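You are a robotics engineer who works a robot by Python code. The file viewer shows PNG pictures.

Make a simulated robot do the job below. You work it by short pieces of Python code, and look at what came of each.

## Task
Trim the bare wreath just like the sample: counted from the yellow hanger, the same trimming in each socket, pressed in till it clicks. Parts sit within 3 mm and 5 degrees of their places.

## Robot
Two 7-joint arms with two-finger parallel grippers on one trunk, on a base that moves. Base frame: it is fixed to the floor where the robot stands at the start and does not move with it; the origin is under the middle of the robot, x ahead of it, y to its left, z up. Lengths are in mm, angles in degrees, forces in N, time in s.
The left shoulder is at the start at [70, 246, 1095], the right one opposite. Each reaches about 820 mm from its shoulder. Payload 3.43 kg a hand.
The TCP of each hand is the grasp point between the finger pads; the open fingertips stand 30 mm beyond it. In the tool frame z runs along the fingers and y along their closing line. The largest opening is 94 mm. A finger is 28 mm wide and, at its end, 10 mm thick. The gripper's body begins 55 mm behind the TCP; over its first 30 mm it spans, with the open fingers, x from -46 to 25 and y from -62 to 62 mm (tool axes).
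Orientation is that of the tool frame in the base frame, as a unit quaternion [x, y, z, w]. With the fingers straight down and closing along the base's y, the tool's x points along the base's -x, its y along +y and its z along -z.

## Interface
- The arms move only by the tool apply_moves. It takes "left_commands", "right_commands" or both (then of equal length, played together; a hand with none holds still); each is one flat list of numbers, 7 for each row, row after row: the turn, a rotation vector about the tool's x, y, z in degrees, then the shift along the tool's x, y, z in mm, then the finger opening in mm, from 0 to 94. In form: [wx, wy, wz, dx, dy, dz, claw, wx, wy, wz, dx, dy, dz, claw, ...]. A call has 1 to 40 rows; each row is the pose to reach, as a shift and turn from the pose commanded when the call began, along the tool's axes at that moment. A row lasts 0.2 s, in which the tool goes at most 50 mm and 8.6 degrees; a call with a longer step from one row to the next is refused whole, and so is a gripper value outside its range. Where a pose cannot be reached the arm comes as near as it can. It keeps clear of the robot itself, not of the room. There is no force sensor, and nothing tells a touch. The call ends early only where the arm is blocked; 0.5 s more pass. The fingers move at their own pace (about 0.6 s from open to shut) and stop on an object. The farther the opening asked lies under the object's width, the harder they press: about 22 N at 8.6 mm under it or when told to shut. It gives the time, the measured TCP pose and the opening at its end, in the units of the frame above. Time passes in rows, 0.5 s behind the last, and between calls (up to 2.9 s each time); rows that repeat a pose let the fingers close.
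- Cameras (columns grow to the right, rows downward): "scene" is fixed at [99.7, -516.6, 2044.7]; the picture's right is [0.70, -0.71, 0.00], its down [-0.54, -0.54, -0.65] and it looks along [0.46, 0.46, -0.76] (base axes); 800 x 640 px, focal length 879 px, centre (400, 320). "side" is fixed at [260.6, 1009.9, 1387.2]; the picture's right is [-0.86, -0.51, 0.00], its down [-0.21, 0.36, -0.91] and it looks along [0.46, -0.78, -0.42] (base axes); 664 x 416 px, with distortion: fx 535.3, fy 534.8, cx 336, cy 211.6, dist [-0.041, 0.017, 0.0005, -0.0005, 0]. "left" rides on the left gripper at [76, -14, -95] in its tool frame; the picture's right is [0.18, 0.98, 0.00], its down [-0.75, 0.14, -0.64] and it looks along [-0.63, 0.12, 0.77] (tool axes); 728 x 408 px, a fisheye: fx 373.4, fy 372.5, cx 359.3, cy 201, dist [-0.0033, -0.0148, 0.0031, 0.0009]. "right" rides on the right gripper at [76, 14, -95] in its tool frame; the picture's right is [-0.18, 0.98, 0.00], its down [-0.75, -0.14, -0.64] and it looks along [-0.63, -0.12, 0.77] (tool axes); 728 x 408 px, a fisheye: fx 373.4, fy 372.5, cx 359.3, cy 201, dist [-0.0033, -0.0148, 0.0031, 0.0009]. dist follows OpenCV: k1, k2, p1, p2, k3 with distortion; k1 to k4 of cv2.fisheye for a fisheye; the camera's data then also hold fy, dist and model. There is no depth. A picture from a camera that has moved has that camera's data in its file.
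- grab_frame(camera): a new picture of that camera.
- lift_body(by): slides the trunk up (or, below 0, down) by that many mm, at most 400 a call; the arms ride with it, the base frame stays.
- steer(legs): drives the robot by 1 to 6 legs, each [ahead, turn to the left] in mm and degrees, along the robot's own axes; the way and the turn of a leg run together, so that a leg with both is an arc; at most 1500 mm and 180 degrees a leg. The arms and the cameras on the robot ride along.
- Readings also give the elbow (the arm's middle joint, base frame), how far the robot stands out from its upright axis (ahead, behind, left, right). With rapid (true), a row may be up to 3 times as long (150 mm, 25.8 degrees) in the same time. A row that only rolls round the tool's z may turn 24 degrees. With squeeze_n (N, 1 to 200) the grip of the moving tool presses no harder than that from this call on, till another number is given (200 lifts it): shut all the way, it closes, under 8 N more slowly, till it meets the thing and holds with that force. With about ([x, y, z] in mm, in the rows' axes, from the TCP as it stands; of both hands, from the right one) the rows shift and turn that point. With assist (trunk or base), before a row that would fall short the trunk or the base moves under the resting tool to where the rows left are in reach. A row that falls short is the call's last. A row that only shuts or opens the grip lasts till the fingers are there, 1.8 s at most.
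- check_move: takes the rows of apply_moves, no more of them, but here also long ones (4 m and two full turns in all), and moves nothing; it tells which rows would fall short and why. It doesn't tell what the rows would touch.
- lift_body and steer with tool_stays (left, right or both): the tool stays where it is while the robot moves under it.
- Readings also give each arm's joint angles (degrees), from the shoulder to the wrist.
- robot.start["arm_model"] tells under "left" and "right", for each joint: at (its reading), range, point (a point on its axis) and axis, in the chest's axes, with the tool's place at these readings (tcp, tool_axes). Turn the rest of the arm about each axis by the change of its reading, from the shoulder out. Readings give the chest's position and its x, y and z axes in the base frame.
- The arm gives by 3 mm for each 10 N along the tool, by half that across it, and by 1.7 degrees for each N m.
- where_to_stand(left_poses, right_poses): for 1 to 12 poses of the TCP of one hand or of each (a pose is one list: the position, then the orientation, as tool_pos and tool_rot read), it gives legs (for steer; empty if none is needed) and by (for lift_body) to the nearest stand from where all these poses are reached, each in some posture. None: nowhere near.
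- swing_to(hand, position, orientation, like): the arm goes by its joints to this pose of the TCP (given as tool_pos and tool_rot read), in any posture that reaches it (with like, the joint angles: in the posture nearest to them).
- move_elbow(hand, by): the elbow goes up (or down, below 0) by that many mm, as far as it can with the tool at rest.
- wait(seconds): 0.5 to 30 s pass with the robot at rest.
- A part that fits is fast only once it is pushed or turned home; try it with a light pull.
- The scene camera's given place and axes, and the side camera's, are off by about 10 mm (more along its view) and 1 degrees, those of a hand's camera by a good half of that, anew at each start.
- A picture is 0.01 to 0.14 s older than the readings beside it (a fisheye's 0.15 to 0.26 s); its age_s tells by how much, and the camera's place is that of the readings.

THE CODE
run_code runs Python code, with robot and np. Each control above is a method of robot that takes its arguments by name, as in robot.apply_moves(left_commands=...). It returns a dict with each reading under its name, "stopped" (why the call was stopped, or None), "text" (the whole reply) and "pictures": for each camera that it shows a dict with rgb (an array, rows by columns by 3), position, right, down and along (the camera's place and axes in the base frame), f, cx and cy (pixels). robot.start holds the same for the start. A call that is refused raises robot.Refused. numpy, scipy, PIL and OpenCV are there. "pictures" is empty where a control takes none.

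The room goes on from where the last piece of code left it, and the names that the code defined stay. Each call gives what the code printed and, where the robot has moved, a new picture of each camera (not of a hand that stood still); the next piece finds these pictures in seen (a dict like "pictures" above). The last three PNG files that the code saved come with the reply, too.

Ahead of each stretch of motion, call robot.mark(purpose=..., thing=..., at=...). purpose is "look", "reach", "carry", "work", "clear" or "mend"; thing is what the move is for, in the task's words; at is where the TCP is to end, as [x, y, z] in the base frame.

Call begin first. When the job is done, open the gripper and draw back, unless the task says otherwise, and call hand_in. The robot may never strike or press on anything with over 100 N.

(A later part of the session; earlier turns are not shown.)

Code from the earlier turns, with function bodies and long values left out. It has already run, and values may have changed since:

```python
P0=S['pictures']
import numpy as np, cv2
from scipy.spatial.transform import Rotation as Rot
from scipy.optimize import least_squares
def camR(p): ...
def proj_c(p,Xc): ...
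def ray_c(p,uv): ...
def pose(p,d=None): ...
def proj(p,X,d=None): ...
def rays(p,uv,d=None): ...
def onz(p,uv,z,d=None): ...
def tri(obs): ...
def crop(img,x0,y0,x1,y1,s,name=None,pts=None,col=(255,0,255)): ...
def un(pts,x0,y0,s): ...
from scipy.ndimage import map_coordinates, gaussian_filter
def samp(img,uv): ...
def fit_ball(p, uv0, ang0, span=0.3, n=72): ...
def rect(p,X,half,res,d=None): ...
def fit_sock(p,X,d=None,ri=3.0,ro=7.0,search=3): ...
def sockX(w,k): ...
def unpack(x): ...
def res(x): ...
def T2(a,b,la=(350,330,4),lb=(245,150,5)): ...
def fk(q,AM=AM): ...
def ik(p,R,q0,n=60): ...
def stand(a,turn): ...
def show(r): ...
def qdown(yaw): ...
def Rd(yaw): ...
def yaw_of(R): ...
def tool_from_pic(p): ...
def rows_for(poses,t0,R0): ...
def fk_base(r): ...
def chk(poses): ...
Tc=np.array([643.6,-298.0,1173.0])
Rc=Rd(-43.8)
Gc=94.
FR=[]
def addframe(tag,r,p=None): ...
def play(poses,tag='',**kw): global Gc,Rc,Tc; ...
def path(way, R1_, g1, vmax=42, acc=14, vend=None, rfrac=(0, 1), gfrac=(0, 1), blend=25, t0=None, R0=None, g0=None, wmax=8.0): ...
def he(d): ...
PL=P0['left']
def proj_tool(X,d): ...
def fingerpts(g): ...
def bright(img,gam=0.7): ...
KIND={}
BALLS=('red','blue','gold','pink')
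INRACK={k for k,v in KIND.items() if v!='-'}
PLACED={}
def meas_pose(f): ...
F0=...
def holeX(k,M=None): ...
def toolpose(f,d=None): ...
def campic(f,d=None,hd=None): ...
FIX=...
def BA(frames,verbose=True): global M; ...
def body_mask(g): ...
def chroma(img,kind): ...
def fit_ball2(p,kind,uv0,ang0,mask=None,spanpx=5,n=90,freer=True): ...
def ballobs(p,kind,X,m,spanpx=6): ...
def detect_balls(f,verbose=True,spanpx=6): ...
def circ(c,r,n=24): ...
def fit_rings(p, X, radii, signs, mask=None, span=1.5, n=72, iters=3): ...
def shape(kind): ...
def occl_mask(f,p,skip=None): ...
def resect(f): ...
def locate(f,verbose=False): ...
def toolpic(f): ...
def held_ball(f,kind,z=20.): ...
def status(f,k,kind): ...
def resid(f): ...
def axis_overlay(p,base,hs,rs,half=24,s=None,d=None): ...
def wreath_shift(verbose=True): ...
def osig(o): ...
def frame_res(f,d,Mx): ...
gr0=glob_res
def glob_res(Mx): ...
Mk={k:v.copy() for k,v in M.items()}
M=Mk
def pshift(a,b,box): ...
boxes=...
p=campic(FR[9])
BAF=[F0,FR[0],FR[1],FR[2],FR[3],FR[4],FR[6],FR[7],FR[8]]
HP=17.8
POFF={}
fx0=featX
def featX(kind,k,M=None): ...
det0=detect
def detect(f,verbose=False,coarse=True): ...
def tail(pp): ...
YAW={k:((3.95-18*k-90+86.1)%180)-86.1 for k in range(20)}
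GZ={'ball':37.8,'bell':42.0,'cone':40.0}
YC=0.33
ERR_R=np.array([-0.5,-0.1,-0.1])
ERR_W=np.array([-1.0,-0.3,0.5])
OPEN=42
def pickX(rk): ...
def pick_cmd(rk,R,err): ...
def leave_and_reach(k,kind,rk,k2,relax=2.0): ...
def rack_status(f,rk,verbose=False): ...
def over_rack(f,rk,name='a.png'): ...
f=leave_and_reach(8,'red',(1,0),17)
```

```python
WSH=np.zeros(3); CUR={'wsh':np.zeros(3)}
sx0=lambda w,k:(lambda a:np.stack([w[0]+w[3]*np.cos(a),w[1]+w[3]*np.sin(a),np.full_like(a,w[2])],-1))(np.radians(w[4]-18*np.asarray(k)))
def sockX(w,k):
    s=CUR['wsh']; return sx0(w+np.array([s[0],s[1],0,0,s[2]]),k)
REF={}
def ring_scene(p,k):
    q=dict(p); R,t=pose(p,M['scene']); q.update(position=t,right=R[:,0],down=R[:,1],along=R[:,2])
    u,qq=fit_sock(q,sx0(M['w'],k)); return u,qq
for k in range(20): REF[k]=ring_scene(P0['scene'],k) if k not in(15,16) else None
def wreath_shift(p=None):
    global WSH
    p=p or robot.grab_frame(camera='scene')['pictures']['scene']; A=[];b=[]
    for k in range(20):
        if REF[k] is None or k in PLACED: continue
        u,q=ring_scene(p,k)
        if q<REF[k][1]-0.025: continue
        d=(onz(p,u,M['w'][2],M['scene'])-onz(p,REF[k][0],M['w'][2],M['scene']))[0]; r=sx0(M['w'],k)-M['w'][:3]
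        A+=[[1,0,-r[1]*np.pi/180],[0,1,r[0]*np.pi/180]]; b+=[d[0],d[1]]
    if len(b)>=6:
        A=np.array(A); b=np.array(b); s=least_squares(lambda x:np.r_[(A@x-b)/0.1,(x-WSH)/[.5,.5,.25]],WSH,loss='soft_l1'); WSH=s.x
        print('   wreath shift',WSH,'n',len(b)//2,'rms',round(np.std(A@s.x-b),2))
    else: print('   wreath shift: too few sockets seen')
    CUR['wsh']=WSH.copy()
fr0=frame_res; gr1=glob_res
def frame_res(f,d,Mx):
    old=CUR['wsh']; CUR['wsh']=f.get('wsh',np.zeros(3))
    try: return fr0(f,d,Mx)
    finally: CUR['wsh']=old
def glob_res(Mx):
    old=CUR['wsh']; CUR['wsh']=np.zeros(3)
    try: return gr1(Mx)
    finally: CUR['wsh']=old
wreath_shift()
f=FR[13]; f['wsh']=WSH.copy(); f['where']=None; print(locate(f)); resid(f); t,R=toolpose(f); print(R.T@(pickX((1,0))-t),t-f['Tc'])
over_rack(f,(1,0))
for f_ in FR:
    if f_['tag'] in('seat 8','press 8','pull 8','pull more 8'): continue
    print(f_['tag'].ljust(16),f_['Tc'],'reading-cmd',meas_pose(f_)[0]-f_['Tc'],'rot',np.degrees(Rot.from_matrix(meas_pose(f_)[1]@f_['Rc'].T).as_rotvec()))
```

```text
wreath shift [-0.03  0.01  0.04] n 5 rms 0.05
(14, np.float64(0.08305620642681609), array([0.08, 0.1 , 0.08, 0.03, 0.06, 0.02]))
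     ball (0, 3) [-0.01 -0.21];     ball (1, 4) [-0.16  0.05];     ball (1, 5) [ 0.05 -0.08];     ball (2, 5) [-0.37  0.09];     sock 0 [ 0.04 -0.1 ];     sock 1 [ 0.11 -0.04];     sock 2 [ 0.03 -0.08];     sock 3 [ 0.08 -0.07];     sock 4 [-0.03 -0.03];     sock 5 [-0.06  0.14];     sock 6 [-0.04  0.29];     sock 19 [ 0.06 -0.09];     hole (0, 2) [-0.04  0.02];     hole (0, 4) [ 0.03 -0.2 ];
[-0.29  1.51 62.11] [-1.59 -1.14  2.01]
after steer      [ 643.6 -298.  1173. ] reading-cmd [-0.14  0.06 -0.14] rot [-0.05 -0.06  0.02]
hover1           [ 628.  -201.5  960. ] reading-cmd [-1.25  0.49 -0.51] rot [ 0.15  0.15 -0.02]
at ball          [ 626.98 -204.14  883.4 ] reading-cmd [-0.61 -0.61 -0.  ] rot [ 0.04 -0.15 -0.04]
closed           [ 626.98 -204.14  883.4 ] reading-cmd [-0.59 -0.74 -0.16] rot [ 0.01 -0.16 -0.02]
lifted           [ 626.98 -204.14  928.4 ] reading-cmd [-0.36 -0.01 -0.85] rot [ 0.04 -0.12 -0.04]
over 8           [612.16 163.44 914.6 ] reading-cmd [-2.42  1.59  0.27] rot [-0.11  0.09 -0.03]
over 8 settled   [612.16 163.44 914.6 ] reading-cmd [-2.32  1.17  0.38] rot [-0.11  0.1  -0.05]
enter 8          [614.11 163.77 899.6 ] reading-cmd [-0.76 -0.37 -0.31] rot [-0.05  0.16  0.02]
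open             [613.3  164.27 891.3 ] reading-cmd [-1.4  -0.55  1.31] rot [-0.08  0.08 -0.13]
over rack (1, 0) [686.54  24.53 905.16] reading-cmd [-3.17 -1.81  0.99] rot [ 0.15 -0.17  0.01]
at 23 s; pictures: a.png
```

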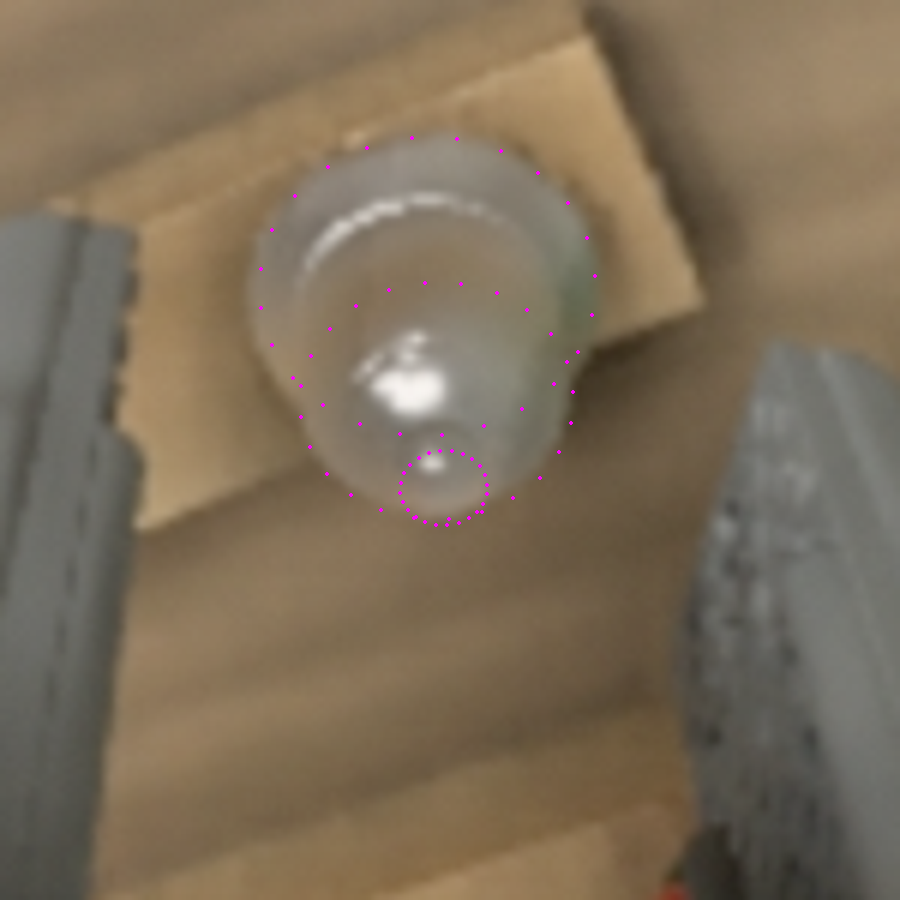

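```python
def rack_status(f,rk,verbose=False):
    f['wsh']=WSH.copy(); f['loose']=1.5; n,rms,sg=locate(f,verbose); t,R=toolpose(f); f['inhand']=R.T@(pickX(rk)-t)
    print(f"   n={n} rms={rms:.2f} sg={sg[:3]} base in tool {f['inhand']} tool-cmd {t-f['Tc']} tilt {np.degrees(Rot.from_matrix(R@f['Rc'].T).as_rotvec())}")
    return f
def descend_to_pick(f,rk):
    t,R=toolpose(f); d=R@(f['inhand']-[0,YC,GZ[shape(KIND[rk])]]); T0=Tc.copy(); lat=np.r_[d[:2],0]; dz=np.array([0,0,d[2]])
    g=play([(T0+lat*a+dz*b,Rc,OPEN) for a,b in((0.7,0.3),(1,0.7),(1,0.96),(1,1),(1,1))],f'at {rk}')
    return rack_status(g,rk)
f=descend_to_pick(f,(1,0)); over_rack(f,(1,0))
```

```text
[14] at (1, 0) t=24.0 stopped=None cmd=[687.55  25.58 885.5 ] err=[-1.65 -0.68 -0.6 ][-2.4  -1.31 -1.31][-1.18 -2.13  1.85] ang=[ 0.19 -0.17  0.  ] gap=42.3 q=[142  12 -31 118  32 -28 -36] chestz=1166.0
   n=12 rms=0.07 sg=[0.07 0.09 0.08] base in tool [ 0.05 -0.15 41.13] tool-cmd [-1.38 -0.91  0.69] tilt [ 0.18 -0.23  0.03]
at 24 s; pictures: scene, left, side, a.png
```

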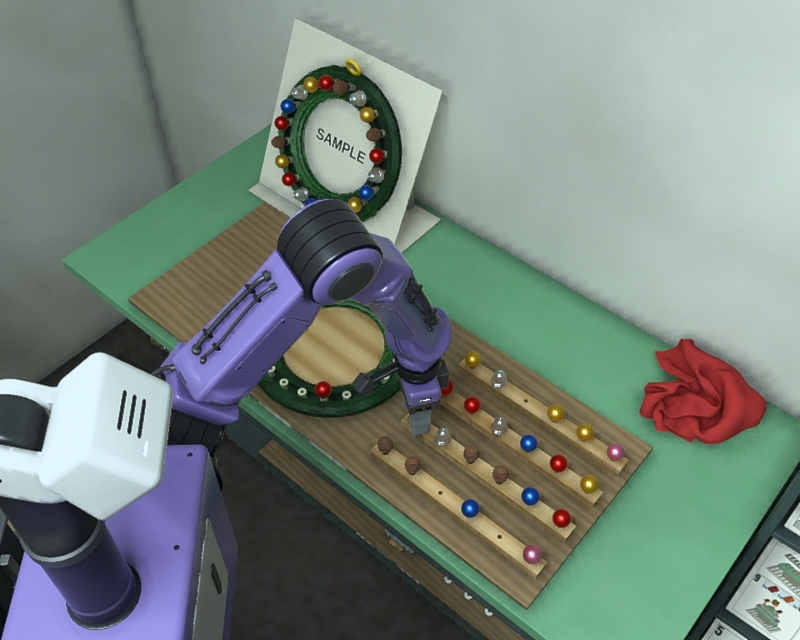

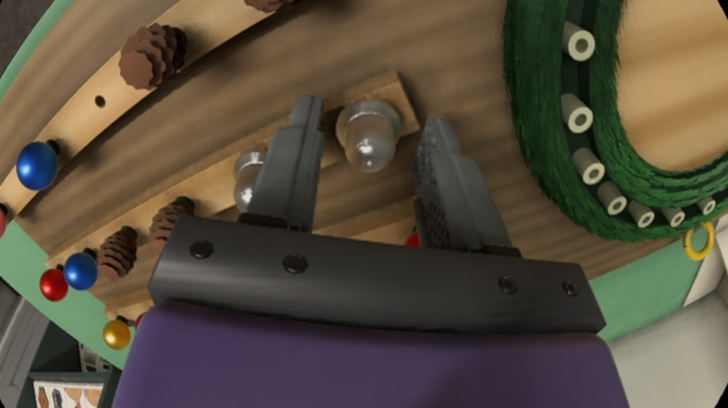

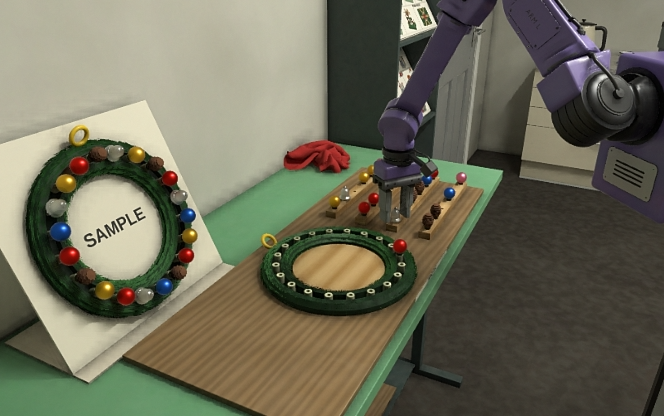

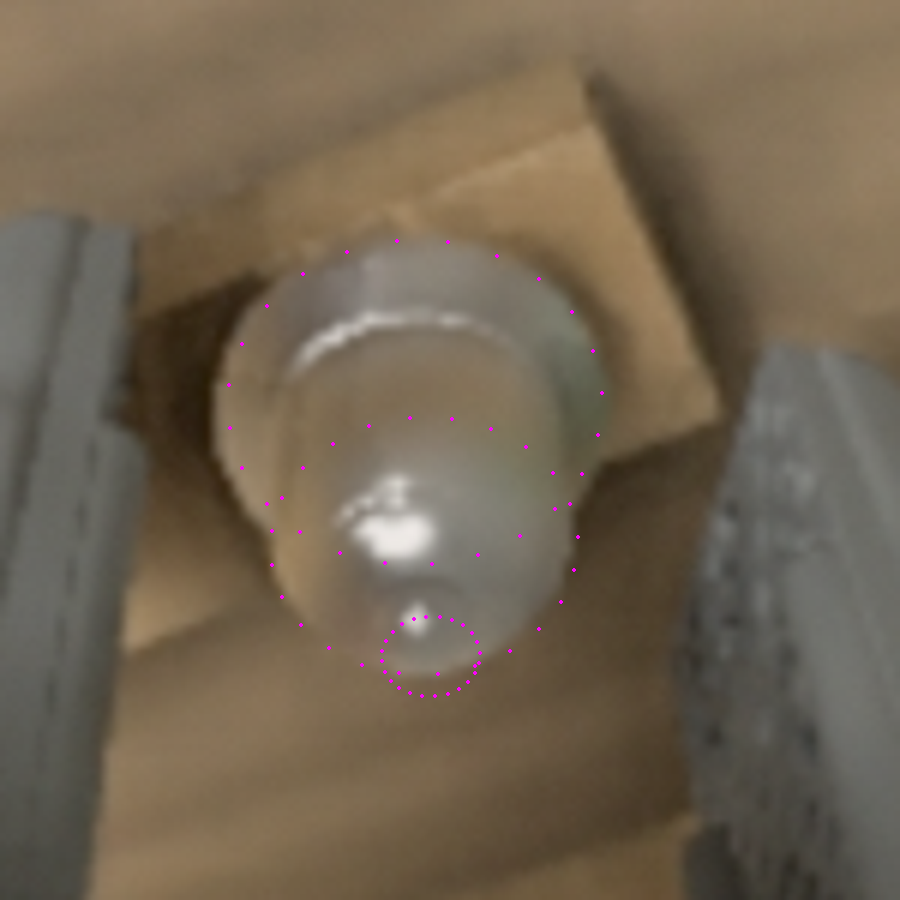

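```python
SHUT=8
def close_on(f,rk):
    g=play([(Tc,Rc,SHUT)],f'closed {rk}'); g['inrack']=set(INRACK); rack_status(g,rk); INRACK.discard(rk)
    return g
fc=close_on(f,(1,0)); over_rack(fc,(1,0))
print(pshift(f['p']['rgb'],fc['p']['rgb'],(355,135,390,168)),pshift(f['p']['rgb'],fc['p']['rgb'],(350,97,390,120)))
```

```text
[15] closed (1, 0) t=24.6 stopped=None cmd=[687.55  25.58 885.5 ] err=[-0.95 -0.98  2.7 ][-1.77 -2.13  2.43][-1.5  -1.26  4.39] ang=[ 0.27 -0.32  0.  ] gap=19.1 q=[142  12 -31 119  32 -29 -35] chestz=1165.7
   n=12 rms=0.07 sg=[0.07 0.09 0.08] base in tool [-0.01  0.34 43.4 ] tool-cmd [-1.87 -1.31  2.95] tilt [ 0.21 -0.46  0.  ]
[ 3.11 -4.58] [ 4.67 -3.76]
at 25 s; pictures: scene, left, side, a.png
```

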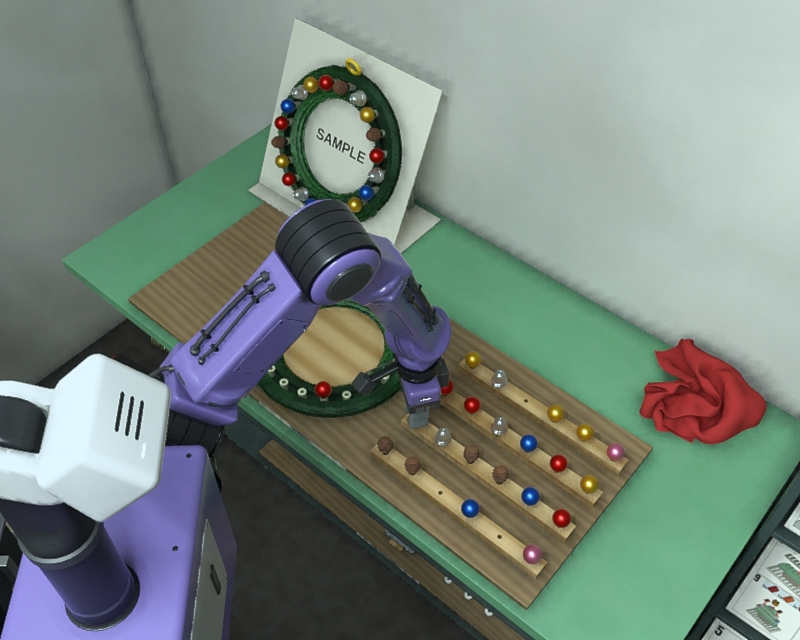

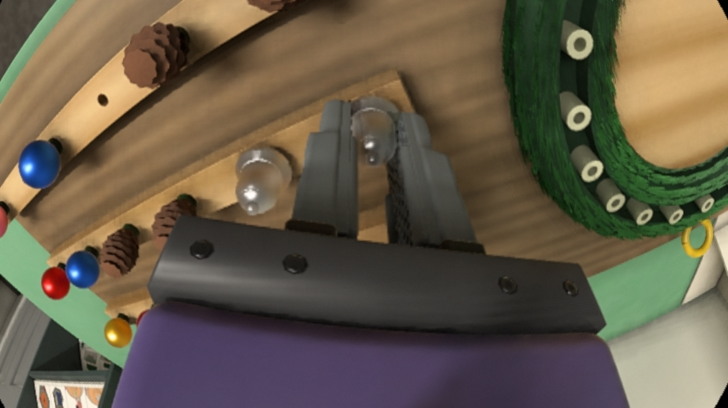

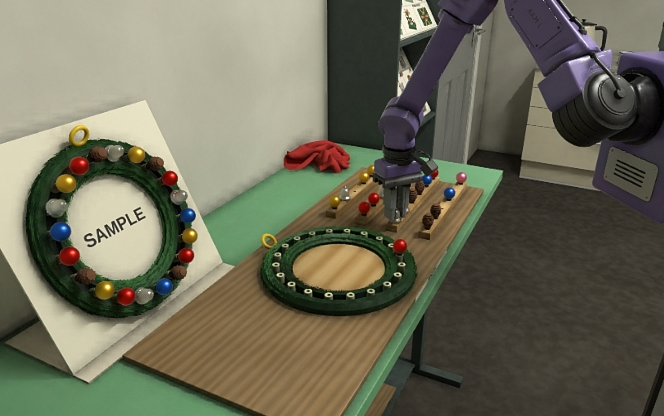

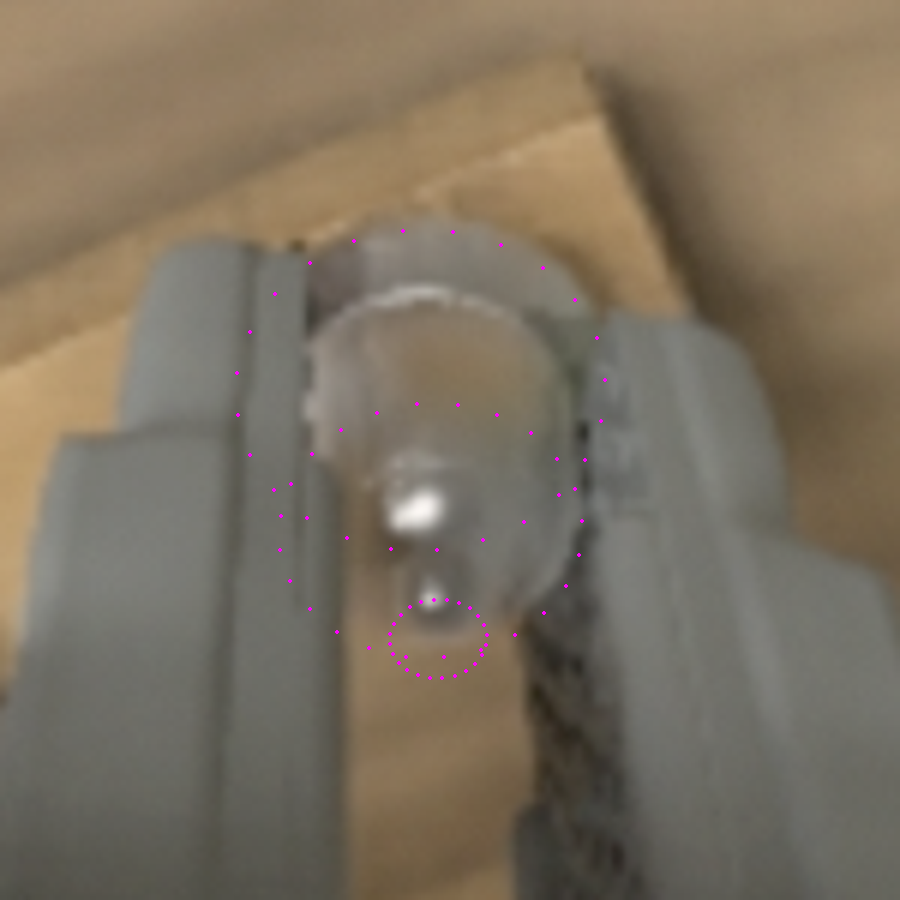

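```python
PEG=13.5
def carry(kind,base,k,hover=8,R=None):
    R=Rd(YAW[k]) if R is None else R; Xs=sockX(M['w'],k); seat=Xs-R@base-ERR_W
    robot.mark(purpose='carry',thing=f'{kind} to socket {k}',at=list(seat.round(1)))
    tgt=seat+[0,0,PEG+hover]; zt=M['w'][2]+39+base[2]+PEG+10
    T0=Tc.copy(); R0=Rc.copy()
    up=[(T0+[0,0,z],R0,Gc) for z in(4,13)]
    pp=up+tail(path([np.r_[T0[:2],zt+8],np.r_[tgt[:2],zt+8],tgt],R,Gc,t0=up[-1][0],blend=22,rfrac=(0.2,0.8),acc=16))
    f=play(pp,f'over {k}'); f['held']=(kind,np.array(base)); wstatus(f,k); return f
def wstatus(f,k,verbose=False):
    f['where']='wreath'; f['wsh']=WSH.copy(); f['loose']=1.5; n,rms,sg=locate(f,verbose); t,R=toolpose(f); f['sock']=R.T@(sockX(M['w'],k)-t)
    msg=f"   n={n} rms={rms:.2f} sg={sg[:3]} socket in tool {f['sock']} tool-cmd {t-f['Tc']} tilt {np.degrees(Rot.from_matrix(R@f['Rc'].T).as_rotvec())}"
    kind=f['held'][0]
    if kind in BALLS:
        hb=held_ball(f,kind,f['held'][1][2]-17.9); msg+=f" ball {hb[0]} {hb[1]}"; f['ball']=hb[0]
    print(msg); return f
ERR_W=np.array([-1.4,-0.6,0.9])
f=carry('bell',fc['inhand'],17); resid(f)
def over_hand(f,k,name='a.png',box=(325,70,425,180),s=9):
    kind,b=f['held']; P={'bell':[(5,14),(36,3)],'cone':[(21,12),(35,7.5),(-PEG,2.5)],'ball':[(-PEG,2.5)]}[shape(kind)]
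    pts_=np.r_[proj_tool(np.concatenate([circ(b-[0,0,h],r) for h,r in P]),M['he']),proj(campic(f),circ(sockX(M['w'],k),7.1))]
    return crop(bright(f['p']['rgb']),*box,s,name,pts_)
over_hand(f,17)
def side_crop(f,name='b.png',cam='side',half=24):
    t,R=toolpose(f); b=f['held'][1]; p=robot.grab_frame(camera=cam)['pictures'][cam]
    uv=proj(p,[t+R@(b+[0,0,h]) for h in(-36,-18,0,PEG)],M[cam]); c=uv[1]
    return crop(bright(p['rgb']),c[0]-half,c[1]-half,c[0]+half,c[1]+half,18,name,uv)
side_crop(f)
```

```text
[16] over 17 t=28.2 stopped=None cmd=[769.   343.12 917.32] err=[-1.7  -0.72  0.88][-1.61 -1.9  -0.32][-2.1  -1.47  0.77] ang=[-0.03 -0.11  0.11] gap=19.1 q=[152  47 -65  82  26 -54 -55] chestz=1164.5
   n=6 rms=0.09 sg=[0.16 0.12 0.44] socket in tool [ 0.12  1.29 64.39] tool-cmd [-1.89 -1.49  0.39] tilt [ 0.01 -0.08 -0.01]
     sock 3 [-0.11 -0.11];     sock 4 [-0.14 -0.09];     sock 5 [0.02 0.06];     sock 6 [0.09 0.14];     sock 7 [0.14 0.23];     sock 16 [ 0.05 -0.02];
at 28 s; pictures: scene, left, side, a.png, b.png
```

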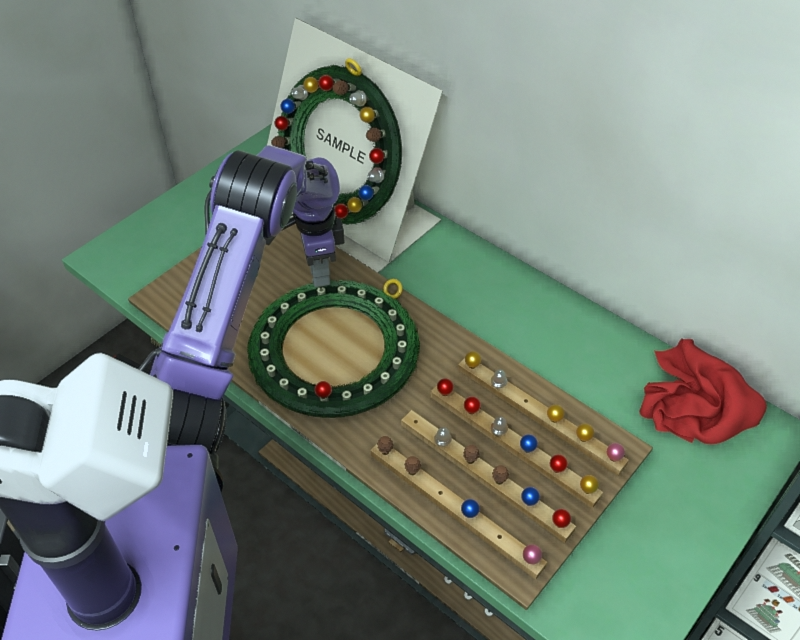

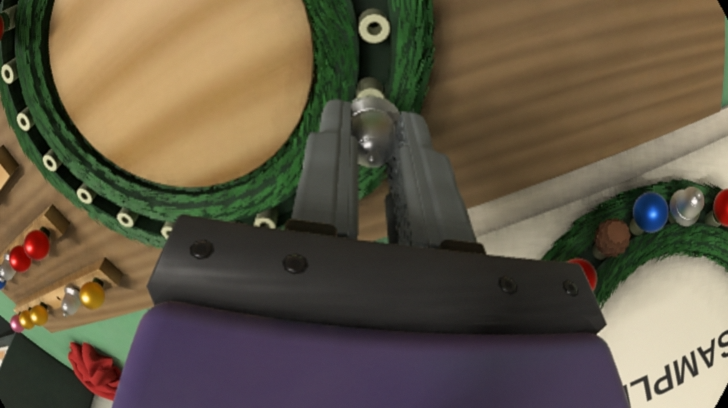

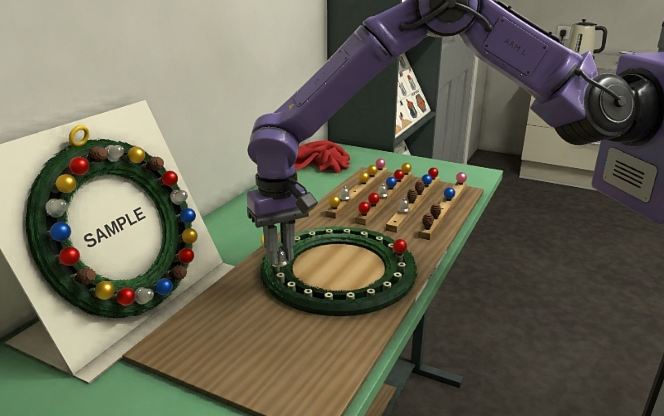

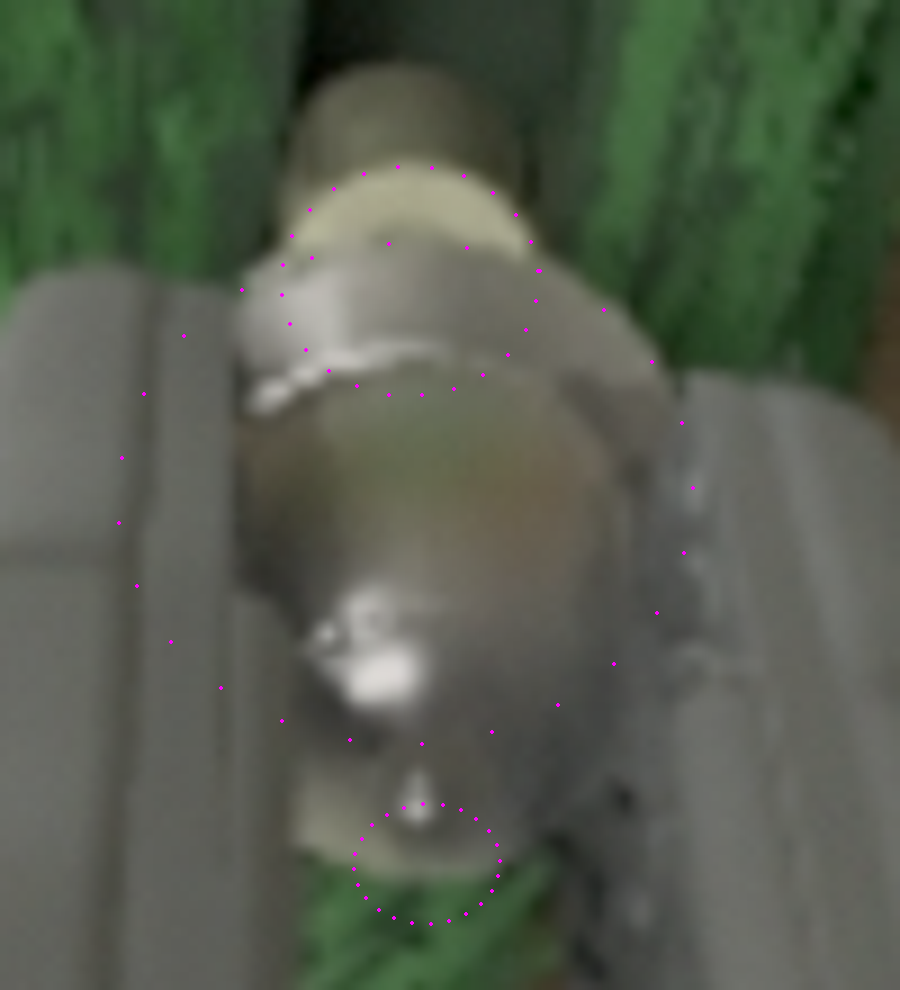

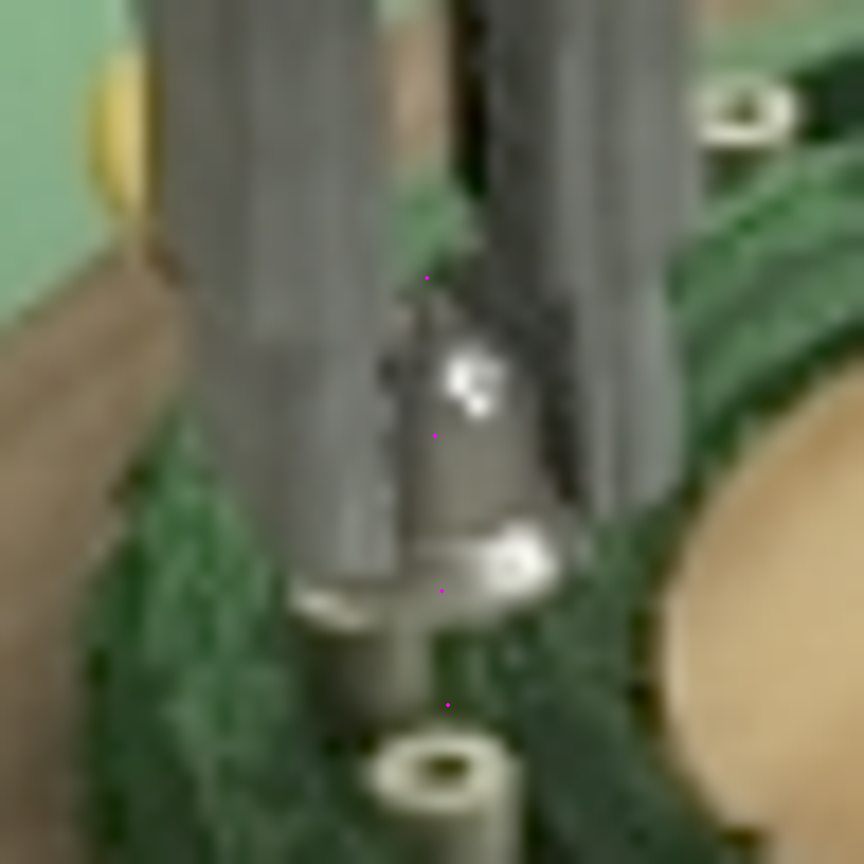

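```python
def align(f,k,peg,gap=2.0):
    t,R=toolpose(f); b=f['held'][1]; d=R@(f['sock']-[peg[0],peg[1],b[2]+PEG+gap]); T0=Tc.copy(); lat=np.r_[d[:2],0]; dz=np.array([0,0,d[2]])
    g=play([(T0+lat*a+dz*c,Rc,Gc) for a,c in((0.8,0.5),(1,0.92),(1,1),(1,1))],f'aligned {k}'); g['held']=f['held']; return wstatus(g,k)
peg=(0.55,0.4)
f=align(f,17,peg); over_hand(f,17); resid(f)
```

```text
[17] aligned 17 t=29.1 stopped=None cmd=[769.84 343.65 911.83] err=[-0.94 -1.35  1.37][-2.24 -1.89 -0.26][-0.7  -1.57  1.29] ang=[-0.03 -0.11  0.11] gap=19.1 q=[152  47 -65  82  26 -54 -55] chestz=1164.5
   n=5 rms=0.06 sg=[0.15 0.1  0.45] socket in tool [ 0.66  0.01 59.11] tool-cmd [-1.54 -1.24  0.61] tilt [ 0.03 -0.03  0.07]
     sock 3 [-0.1  -0.04];     sock 4 [-0.08 -0.01];     sock 5 [0.06 0.05];     sock 6 [0.15 0.08];     sock 16 [ 0.02 -0.01];
at 29 s; pictures: scene, left, side, a.png
```

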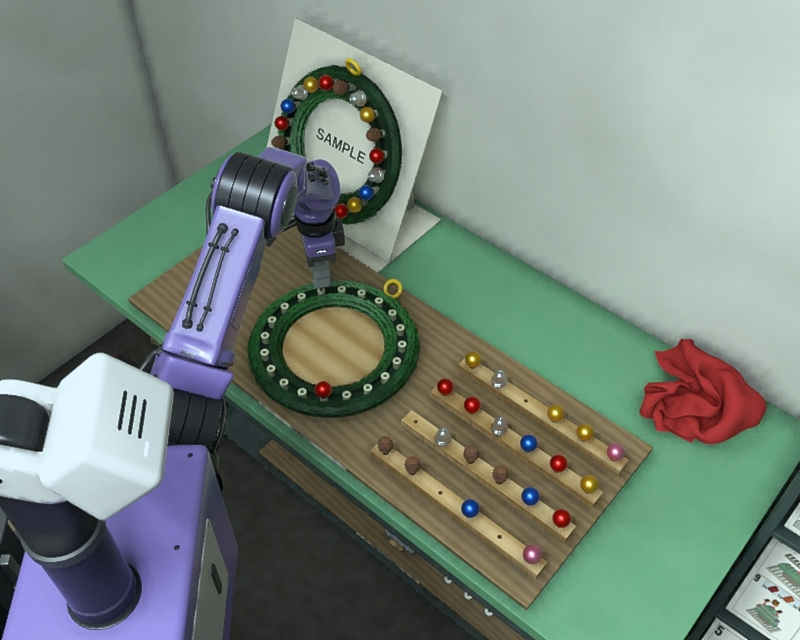

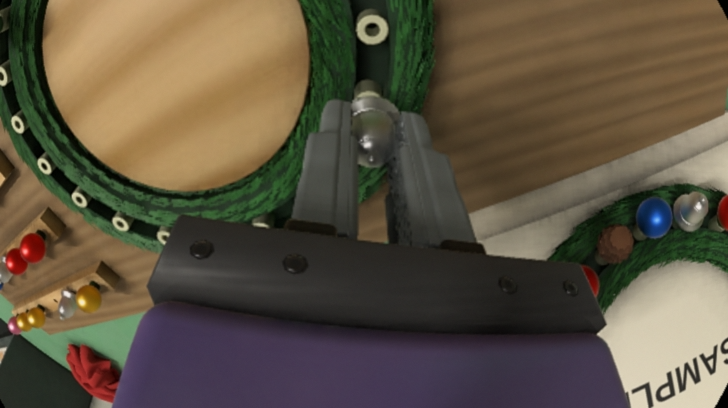

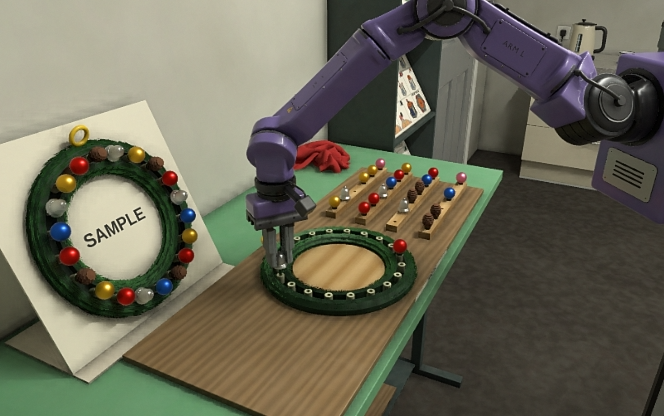

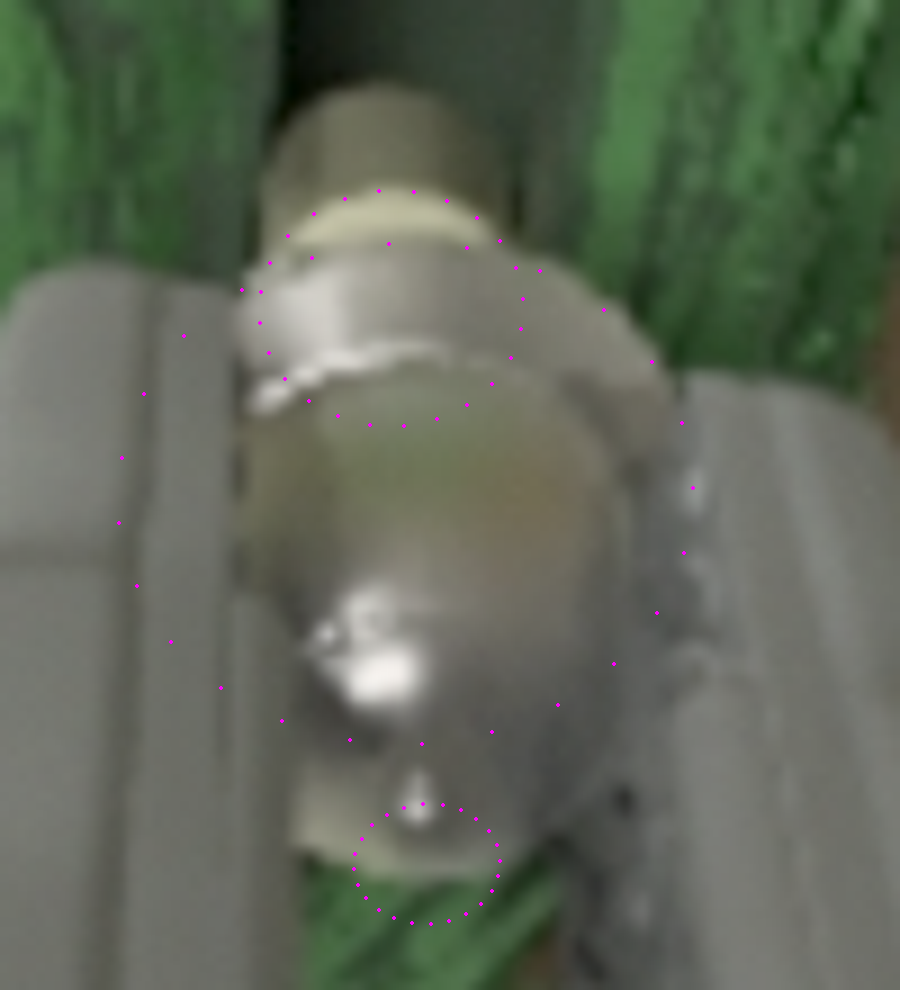

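```python
def enter(f,k,peg,depth=4.5):
    kind,b=f['held']; robot.mark(purpose='work',thing=f'{kind} into socket {k}',at=list((sockX(M['w'],k)+[0,0,b[2]]).round(1)))
    t,R=toolpose(f); d=R@(f['sock']-[peg[0],peg[1],b[2]+PEG-depth]); T0=Tc.copy(); lat=np.r_[d[:2],0]*0.8; dz=np.array([0,0,d[2]])
    g=play([(T0+lat*a+dz*c,Rc,Gc) for a,c in((1,0.2),(1,0.6),(1,0.95),(1,1))],f'enter {k}'); g['held']=f['held']; wstatus(g,k)
    g['lag']=g['sock'][2]-(b[2]+PEG-depth); print('   lag',round(g['lag'],2),'in-hand shift',inhand_shift(f,g)); return g
def inhand_shift(f,g):
    box={'ball':(358,120,400,178),'bell':(356,100,390,162),'cone':(356,108,392,165)}[shape(f['held'][0])]
    return pshift(f['p']['rgb'],g['p']['rgb'],box)
def press(f,k,over=4.5):
    kind,b=f['held']; t,R=toolpose(f); L=f['sock'][2]-b[2]; T0=Tc.copy()
    lat=np.r_[(R@(f['sock']-[b[0],YC,0]))[:2],0]*0.6
    g=play([(T0+lat*a-[0,0,z],Rc,Gc) for a,z in((0.6,L*0.4),(1,L*0.85),(1,L+over*0.55),(1,L+over),(1,L+over))],f'press {k}'); g['held']=f['held']; wstatus(g,k)
    g['zero']=T0[2]-(f['sock'][2]-g['sock'][2]); print('   collar gap',round(g['sock'][2]-b[2],2),'give',round(g['zero']-Tc[2],2),'in-hand shift',inhand_shift(f,g)); return g
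def near_box(f,k):
    # a patch of the wreath beside the socket, on the camera's side
    return (345,22,420,80)
def pull(f,k,up=3.2):
    T0=Tc.copy(); L=f['zero']+up-T0[2]
    g=play([(T0+[0,0,L*a],Rc,Gc) for a in(0.45,0.85,1,1)],f'pull {k}'); g['held']=f['held']; wstatus(g,k)
    s=pshift(f['p']['rgb'],g['p']['rgb'],near_box(f,k)); h=inhand_shift(f,g)
    print('   wreath patch moved',s,'in-hand shift',h,'(a loose part would give about -2 px)'); g['ok']=abs(s[1])<0.6; return g
f=enter(f,17,peg)
if abs(f['lag'])<1.5:
    f=press(f,17); side_crop(f,'b.png'); f=pull(f,17); print(f['ok'])
over_hand(f,17)
```

```text
[18] enter 17 t=30.2 stopped=None cmd=[769.61 343.44 905.11] err=[ 0.89 -1.04  1.39][-1.66 -1.21  0.37][-0.71 -0.29  1.67] ang=[-0.03 -0.11  0.11] gap=19.1 q=[151  48 -64  81  26 -53 -56] chestz=1164.5
   n=5 rms=0.08 sg=[0.16 0.09 0.48] socket in tool [ 0.21 -0.54 53.63] tool-cmd [-1.43 -0.22  1.85] tilt [-0.07 -0.07  0.06]
   lag 1.24 in-hand shift [0.01 0.03]
[19] press 17 t=31.3 stopped=None cmd=[769.27 343.02 890.38] err=[0.63 0.08 7.22][-1.93  0.13  6.25][-0.66 -1.27  6.83] ang=[ 0.41 -0.24 -0.11] gap=19.1 q=[150  50 -63  81  25 -52 -56] chestz=1164.2
   n=5 rms=0.07 sg=[0.15 0.08 0.45] socket in tool [ 0.59 -0.04 43.66] tool-cmd [-1.11 -0.75  6.61] tilt [ 0.33 -0.19 -0.02]
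   collar gap 0.27 give 4.77 in-hand shift [-0.15  0.03]
[20] pull 17 t=32.3 stopped=None cmd=[769.27 343.02 898.34] err=[-0.07  1.48 -1.14][-1.21  1.46 -1.68][-0.08  1.71  0.47] ang=[ 0.19 -0.17  0.  ] gap=19.1 q=[150  49 -64  81  26 -52 -56] chestz=1164.7
   n=5 rms=0.10 sg=[0.15 0.08 0.46] socket in tool [ 0.57  0.02 43.66] tool-cmd [-1.09 -0.74 -1.36] tilt [ 0.26 -0.11 -0.14]
   wreath patch moved [-0.    0.03] in-hand shift [-0.02 -0.05] (a loose part would give about -2 px)
True
at 32 s; pictures: scene, left, side, b.png, a.png
```

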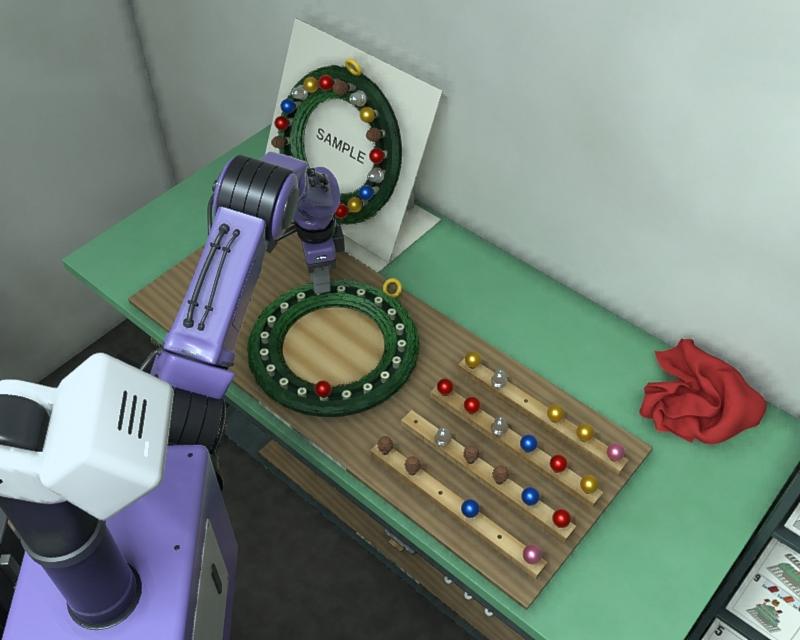

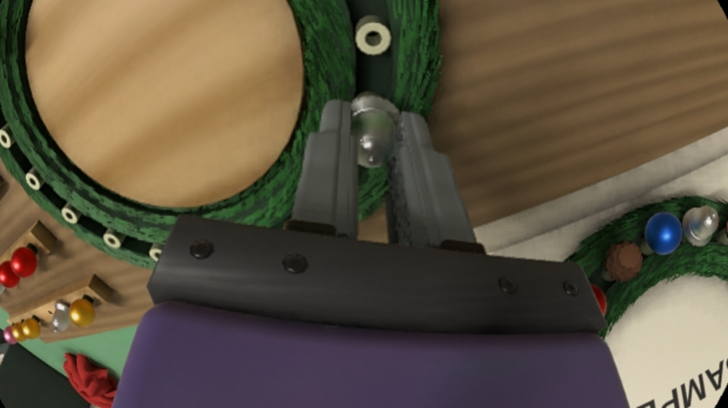

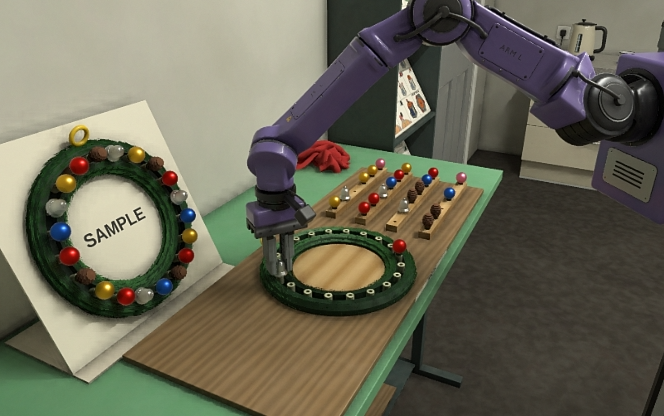

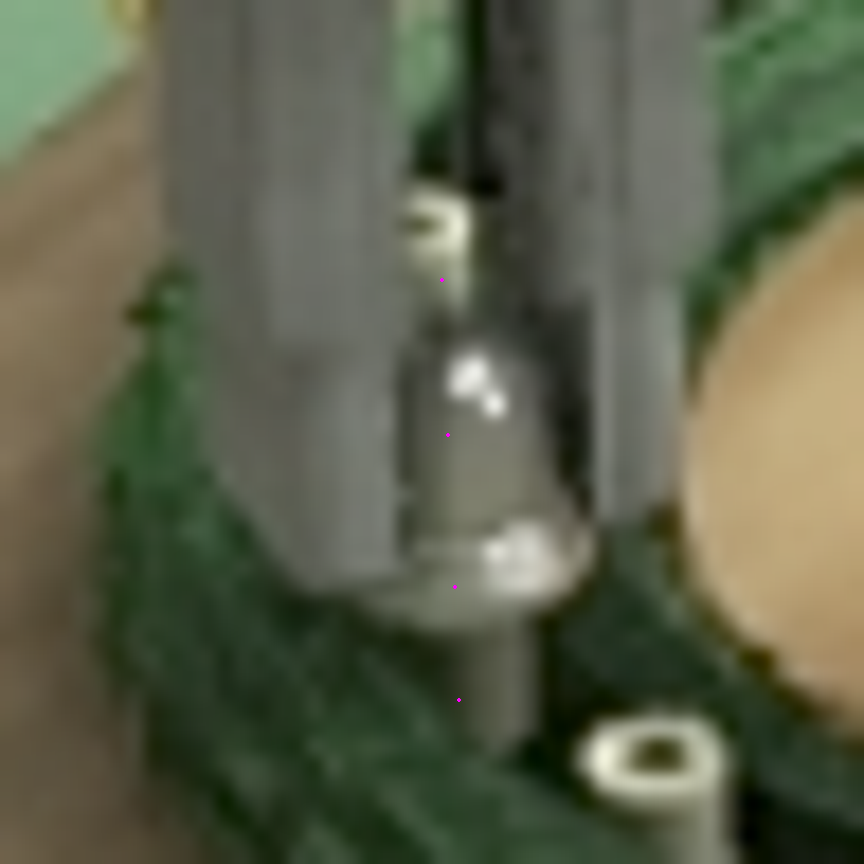

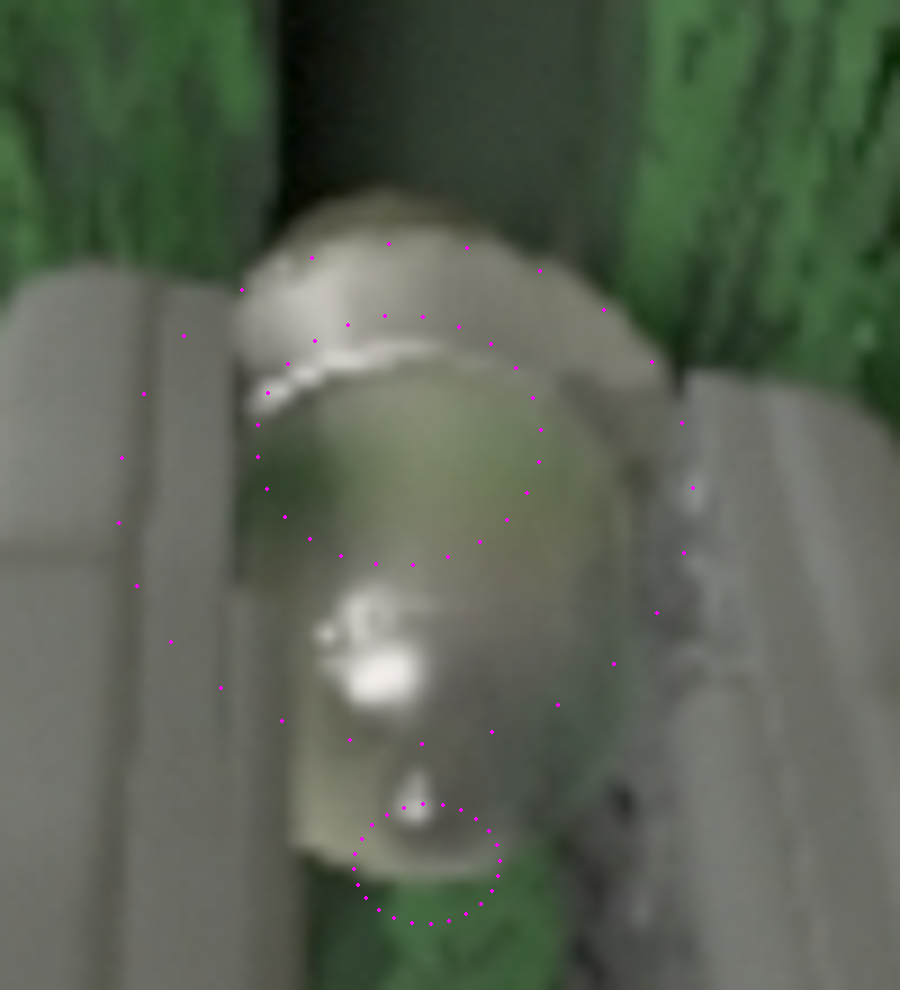

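```python
def bg_motion(f,g,zone='static',verbose=True):
    # small motion of the hand between two frames from patches of the board, disc and table
    p=campic(f); m=occl_mask(f,p); m=cv2.dilate(m,np.ones((9,9),np.uint8))
    A=cv2.GaussianBlur(f['p']['rgb'].astype(np.float32).mean(2),(0,0),0.8); Bm=cv2.GaussianBlur(g['p']['rgb'].astype(np.float32).mean(2),(0,0),0.8)
    A=np.log(A+15); Bm=np.log(Bm+15); A=A-cv2.GaussianBlur(A,(0,0),4); Bm=Bm-cv2.GaussianBlur(Bm,(0,0),4)
    vv,uu=np.mgrid[4:404,4:724]; uv=np.stack([uu.ravel(),vv.ravel()],1); uv=uv[m[uv[:,1],uv[:,0]]==0]
    t,v=rays(p,uv); ok=v[:,2]<-0.3; uv=uv[ok]
    z0=M['z'][1]-15 if zone=='static' else M['w'][2]-5
    X=onz(p,uv,z0); Xw=onz(p,uv,M['w'][2]); c=M['w'][:2]; r0=np.linalg.norm(X[:,:2]-c,axis=1); r1=np.linalg.norm(Xw[:,:2]-c,axis=1)
    if zone=='static': sel=(((r0<78)&(r1<78))|((r0>162)&(r1>162)))&(X[:,0]>565-0.07*X[:,1])&(X[:,0]<890-0.07*X[:,1])&(X[:,1]>-300)&(X[:,1]<640)
    else: sel=(r0>95)&(r0<145)
    X=X[sel]; uv=uv[sel]; a=A[uv[:,1],uv[:,0]]; t0,R0=toolpose(f); R,t=pose(p)
    def fn(d):
        Q=Rot.from_rotvec(np.radians(d[3:])).as_matrix(); tt=t0+d[:3]+Q@(t-t0); w_=proj_c(p,(X-tt)@(Q@R))
        return np.r_[(map_coordinates(Bm,[w_[:,1],w_[:,0]],order=1,mode='nearest')-a)/0.02]
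    s=least_squares(fn,np.zeros(6),loss='soft_l1',diff_step=None,x_scale=[1,1,1,.3,.3,.3],jac=lambda d:np.stack([(fn(d+h)-fn(d-h))/(2*h.max()) for h in np.diag([.2,.2,.2,.04,.04,.04])],1),max_nfev=15)
    if verbose: print('   hand against',zone,s.x,'px',len(X))
    return s.x
for a,b in((19,20),(9,10),(9,11),(16,17)):
    print(FR[a]['tag'],'->',FR[b]['tag'],FR[b]['Tc']-FR[a]['Tc']); bg_motion(FR[a],FR[b]); bg_motion(FR[a],FR[b],'wreath') if a!=16 else None
wreath_shift()
```

```text
press 17 -> pull 17 [0.   0.   7.97]
   hand against static [ 0.12  0.63 -0.09 -0.04  0.09  0.04] px 80648
   hand against wreath [ 0.06 -0.01 -0.   -0.06  0.13 -0.11] px 18839
press 8 -> pull 8 [0. 0. 7.]
   hand against static [ 0.21 -0.04 -0.12 -0.07  0.08  0.03] px 49093
   hand against wreath [ 0.08  0.05 -0.   -0.05  0.11 -0.01] px 24901
press 8 -> pull more 8 [0.  0.  8.2]
   hand against static [ 0.15  0.06  0.71 -0.09  0.06  0.07] px 49093
   hand against wreath [ 0.05  0.   -0.02  0.03  0.06  0.02] px 24901
over 17 -> aligned 17 [ 0.85  0.53 -5.49]
   hand against static [ 1.55  1.   -5.6  -0.06  0.27  0.06] px 73898
   wreath shift [0.45 1.28 0.25] n 15 rms 0.11
at 32 s; pictures: none, as the robot has not moved
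```

```python
def judge(fp,g):
    a=bg_motion(fp,g,'static',False); b=bg_motion(fp,g,'wreath',False); h=inhand_shift(fp,g)
    g['rise']=a[2]; g['rel']=b[2]; g['ok']=bool(abs(b[2])<0.35 and abs(h[1])<0.5)
    print(f"   hand rose {a[2]:.2f} against the table {a[:2]}, {b[2]:.2f} against the wreath; in-hand shift {h}; holds={g['ok']}"); return g
g=play([(Tc+[0,0,1.5],Rc,Gc)]*2,'pull more 17'); g['held']=f['held']; wstatus(g,17); judge(FR[19],g); f=g
```

```text
[21] pull more 17 t=32.8 stopped=None cmd=[769.27 343.02 899.84] err=[ 1.13  0.38 -0.84][-0.38  0.01 -2.54][-0.52  1.1  -0.76] ang=[ 0.3  -0.21  0.11] gap=19.1 q=[150  49 -64  81  26 -52 -56] chestz=1164.9
   n=5 rms=0.08 sg=[0.15 0.08 0.47] socket in tool [ 0.47  0.07 44.15] tool-cmd [-1.09  0.72 -2.38] tilt [ 0.35 -0.09  0.17]
   hand rose 0.70 against the table [0.44 1.06], 0.01 against the wreath; in-hand shift [ 0.01 -0.07]; holds=True
at 33 s; pictures: scene, side
```

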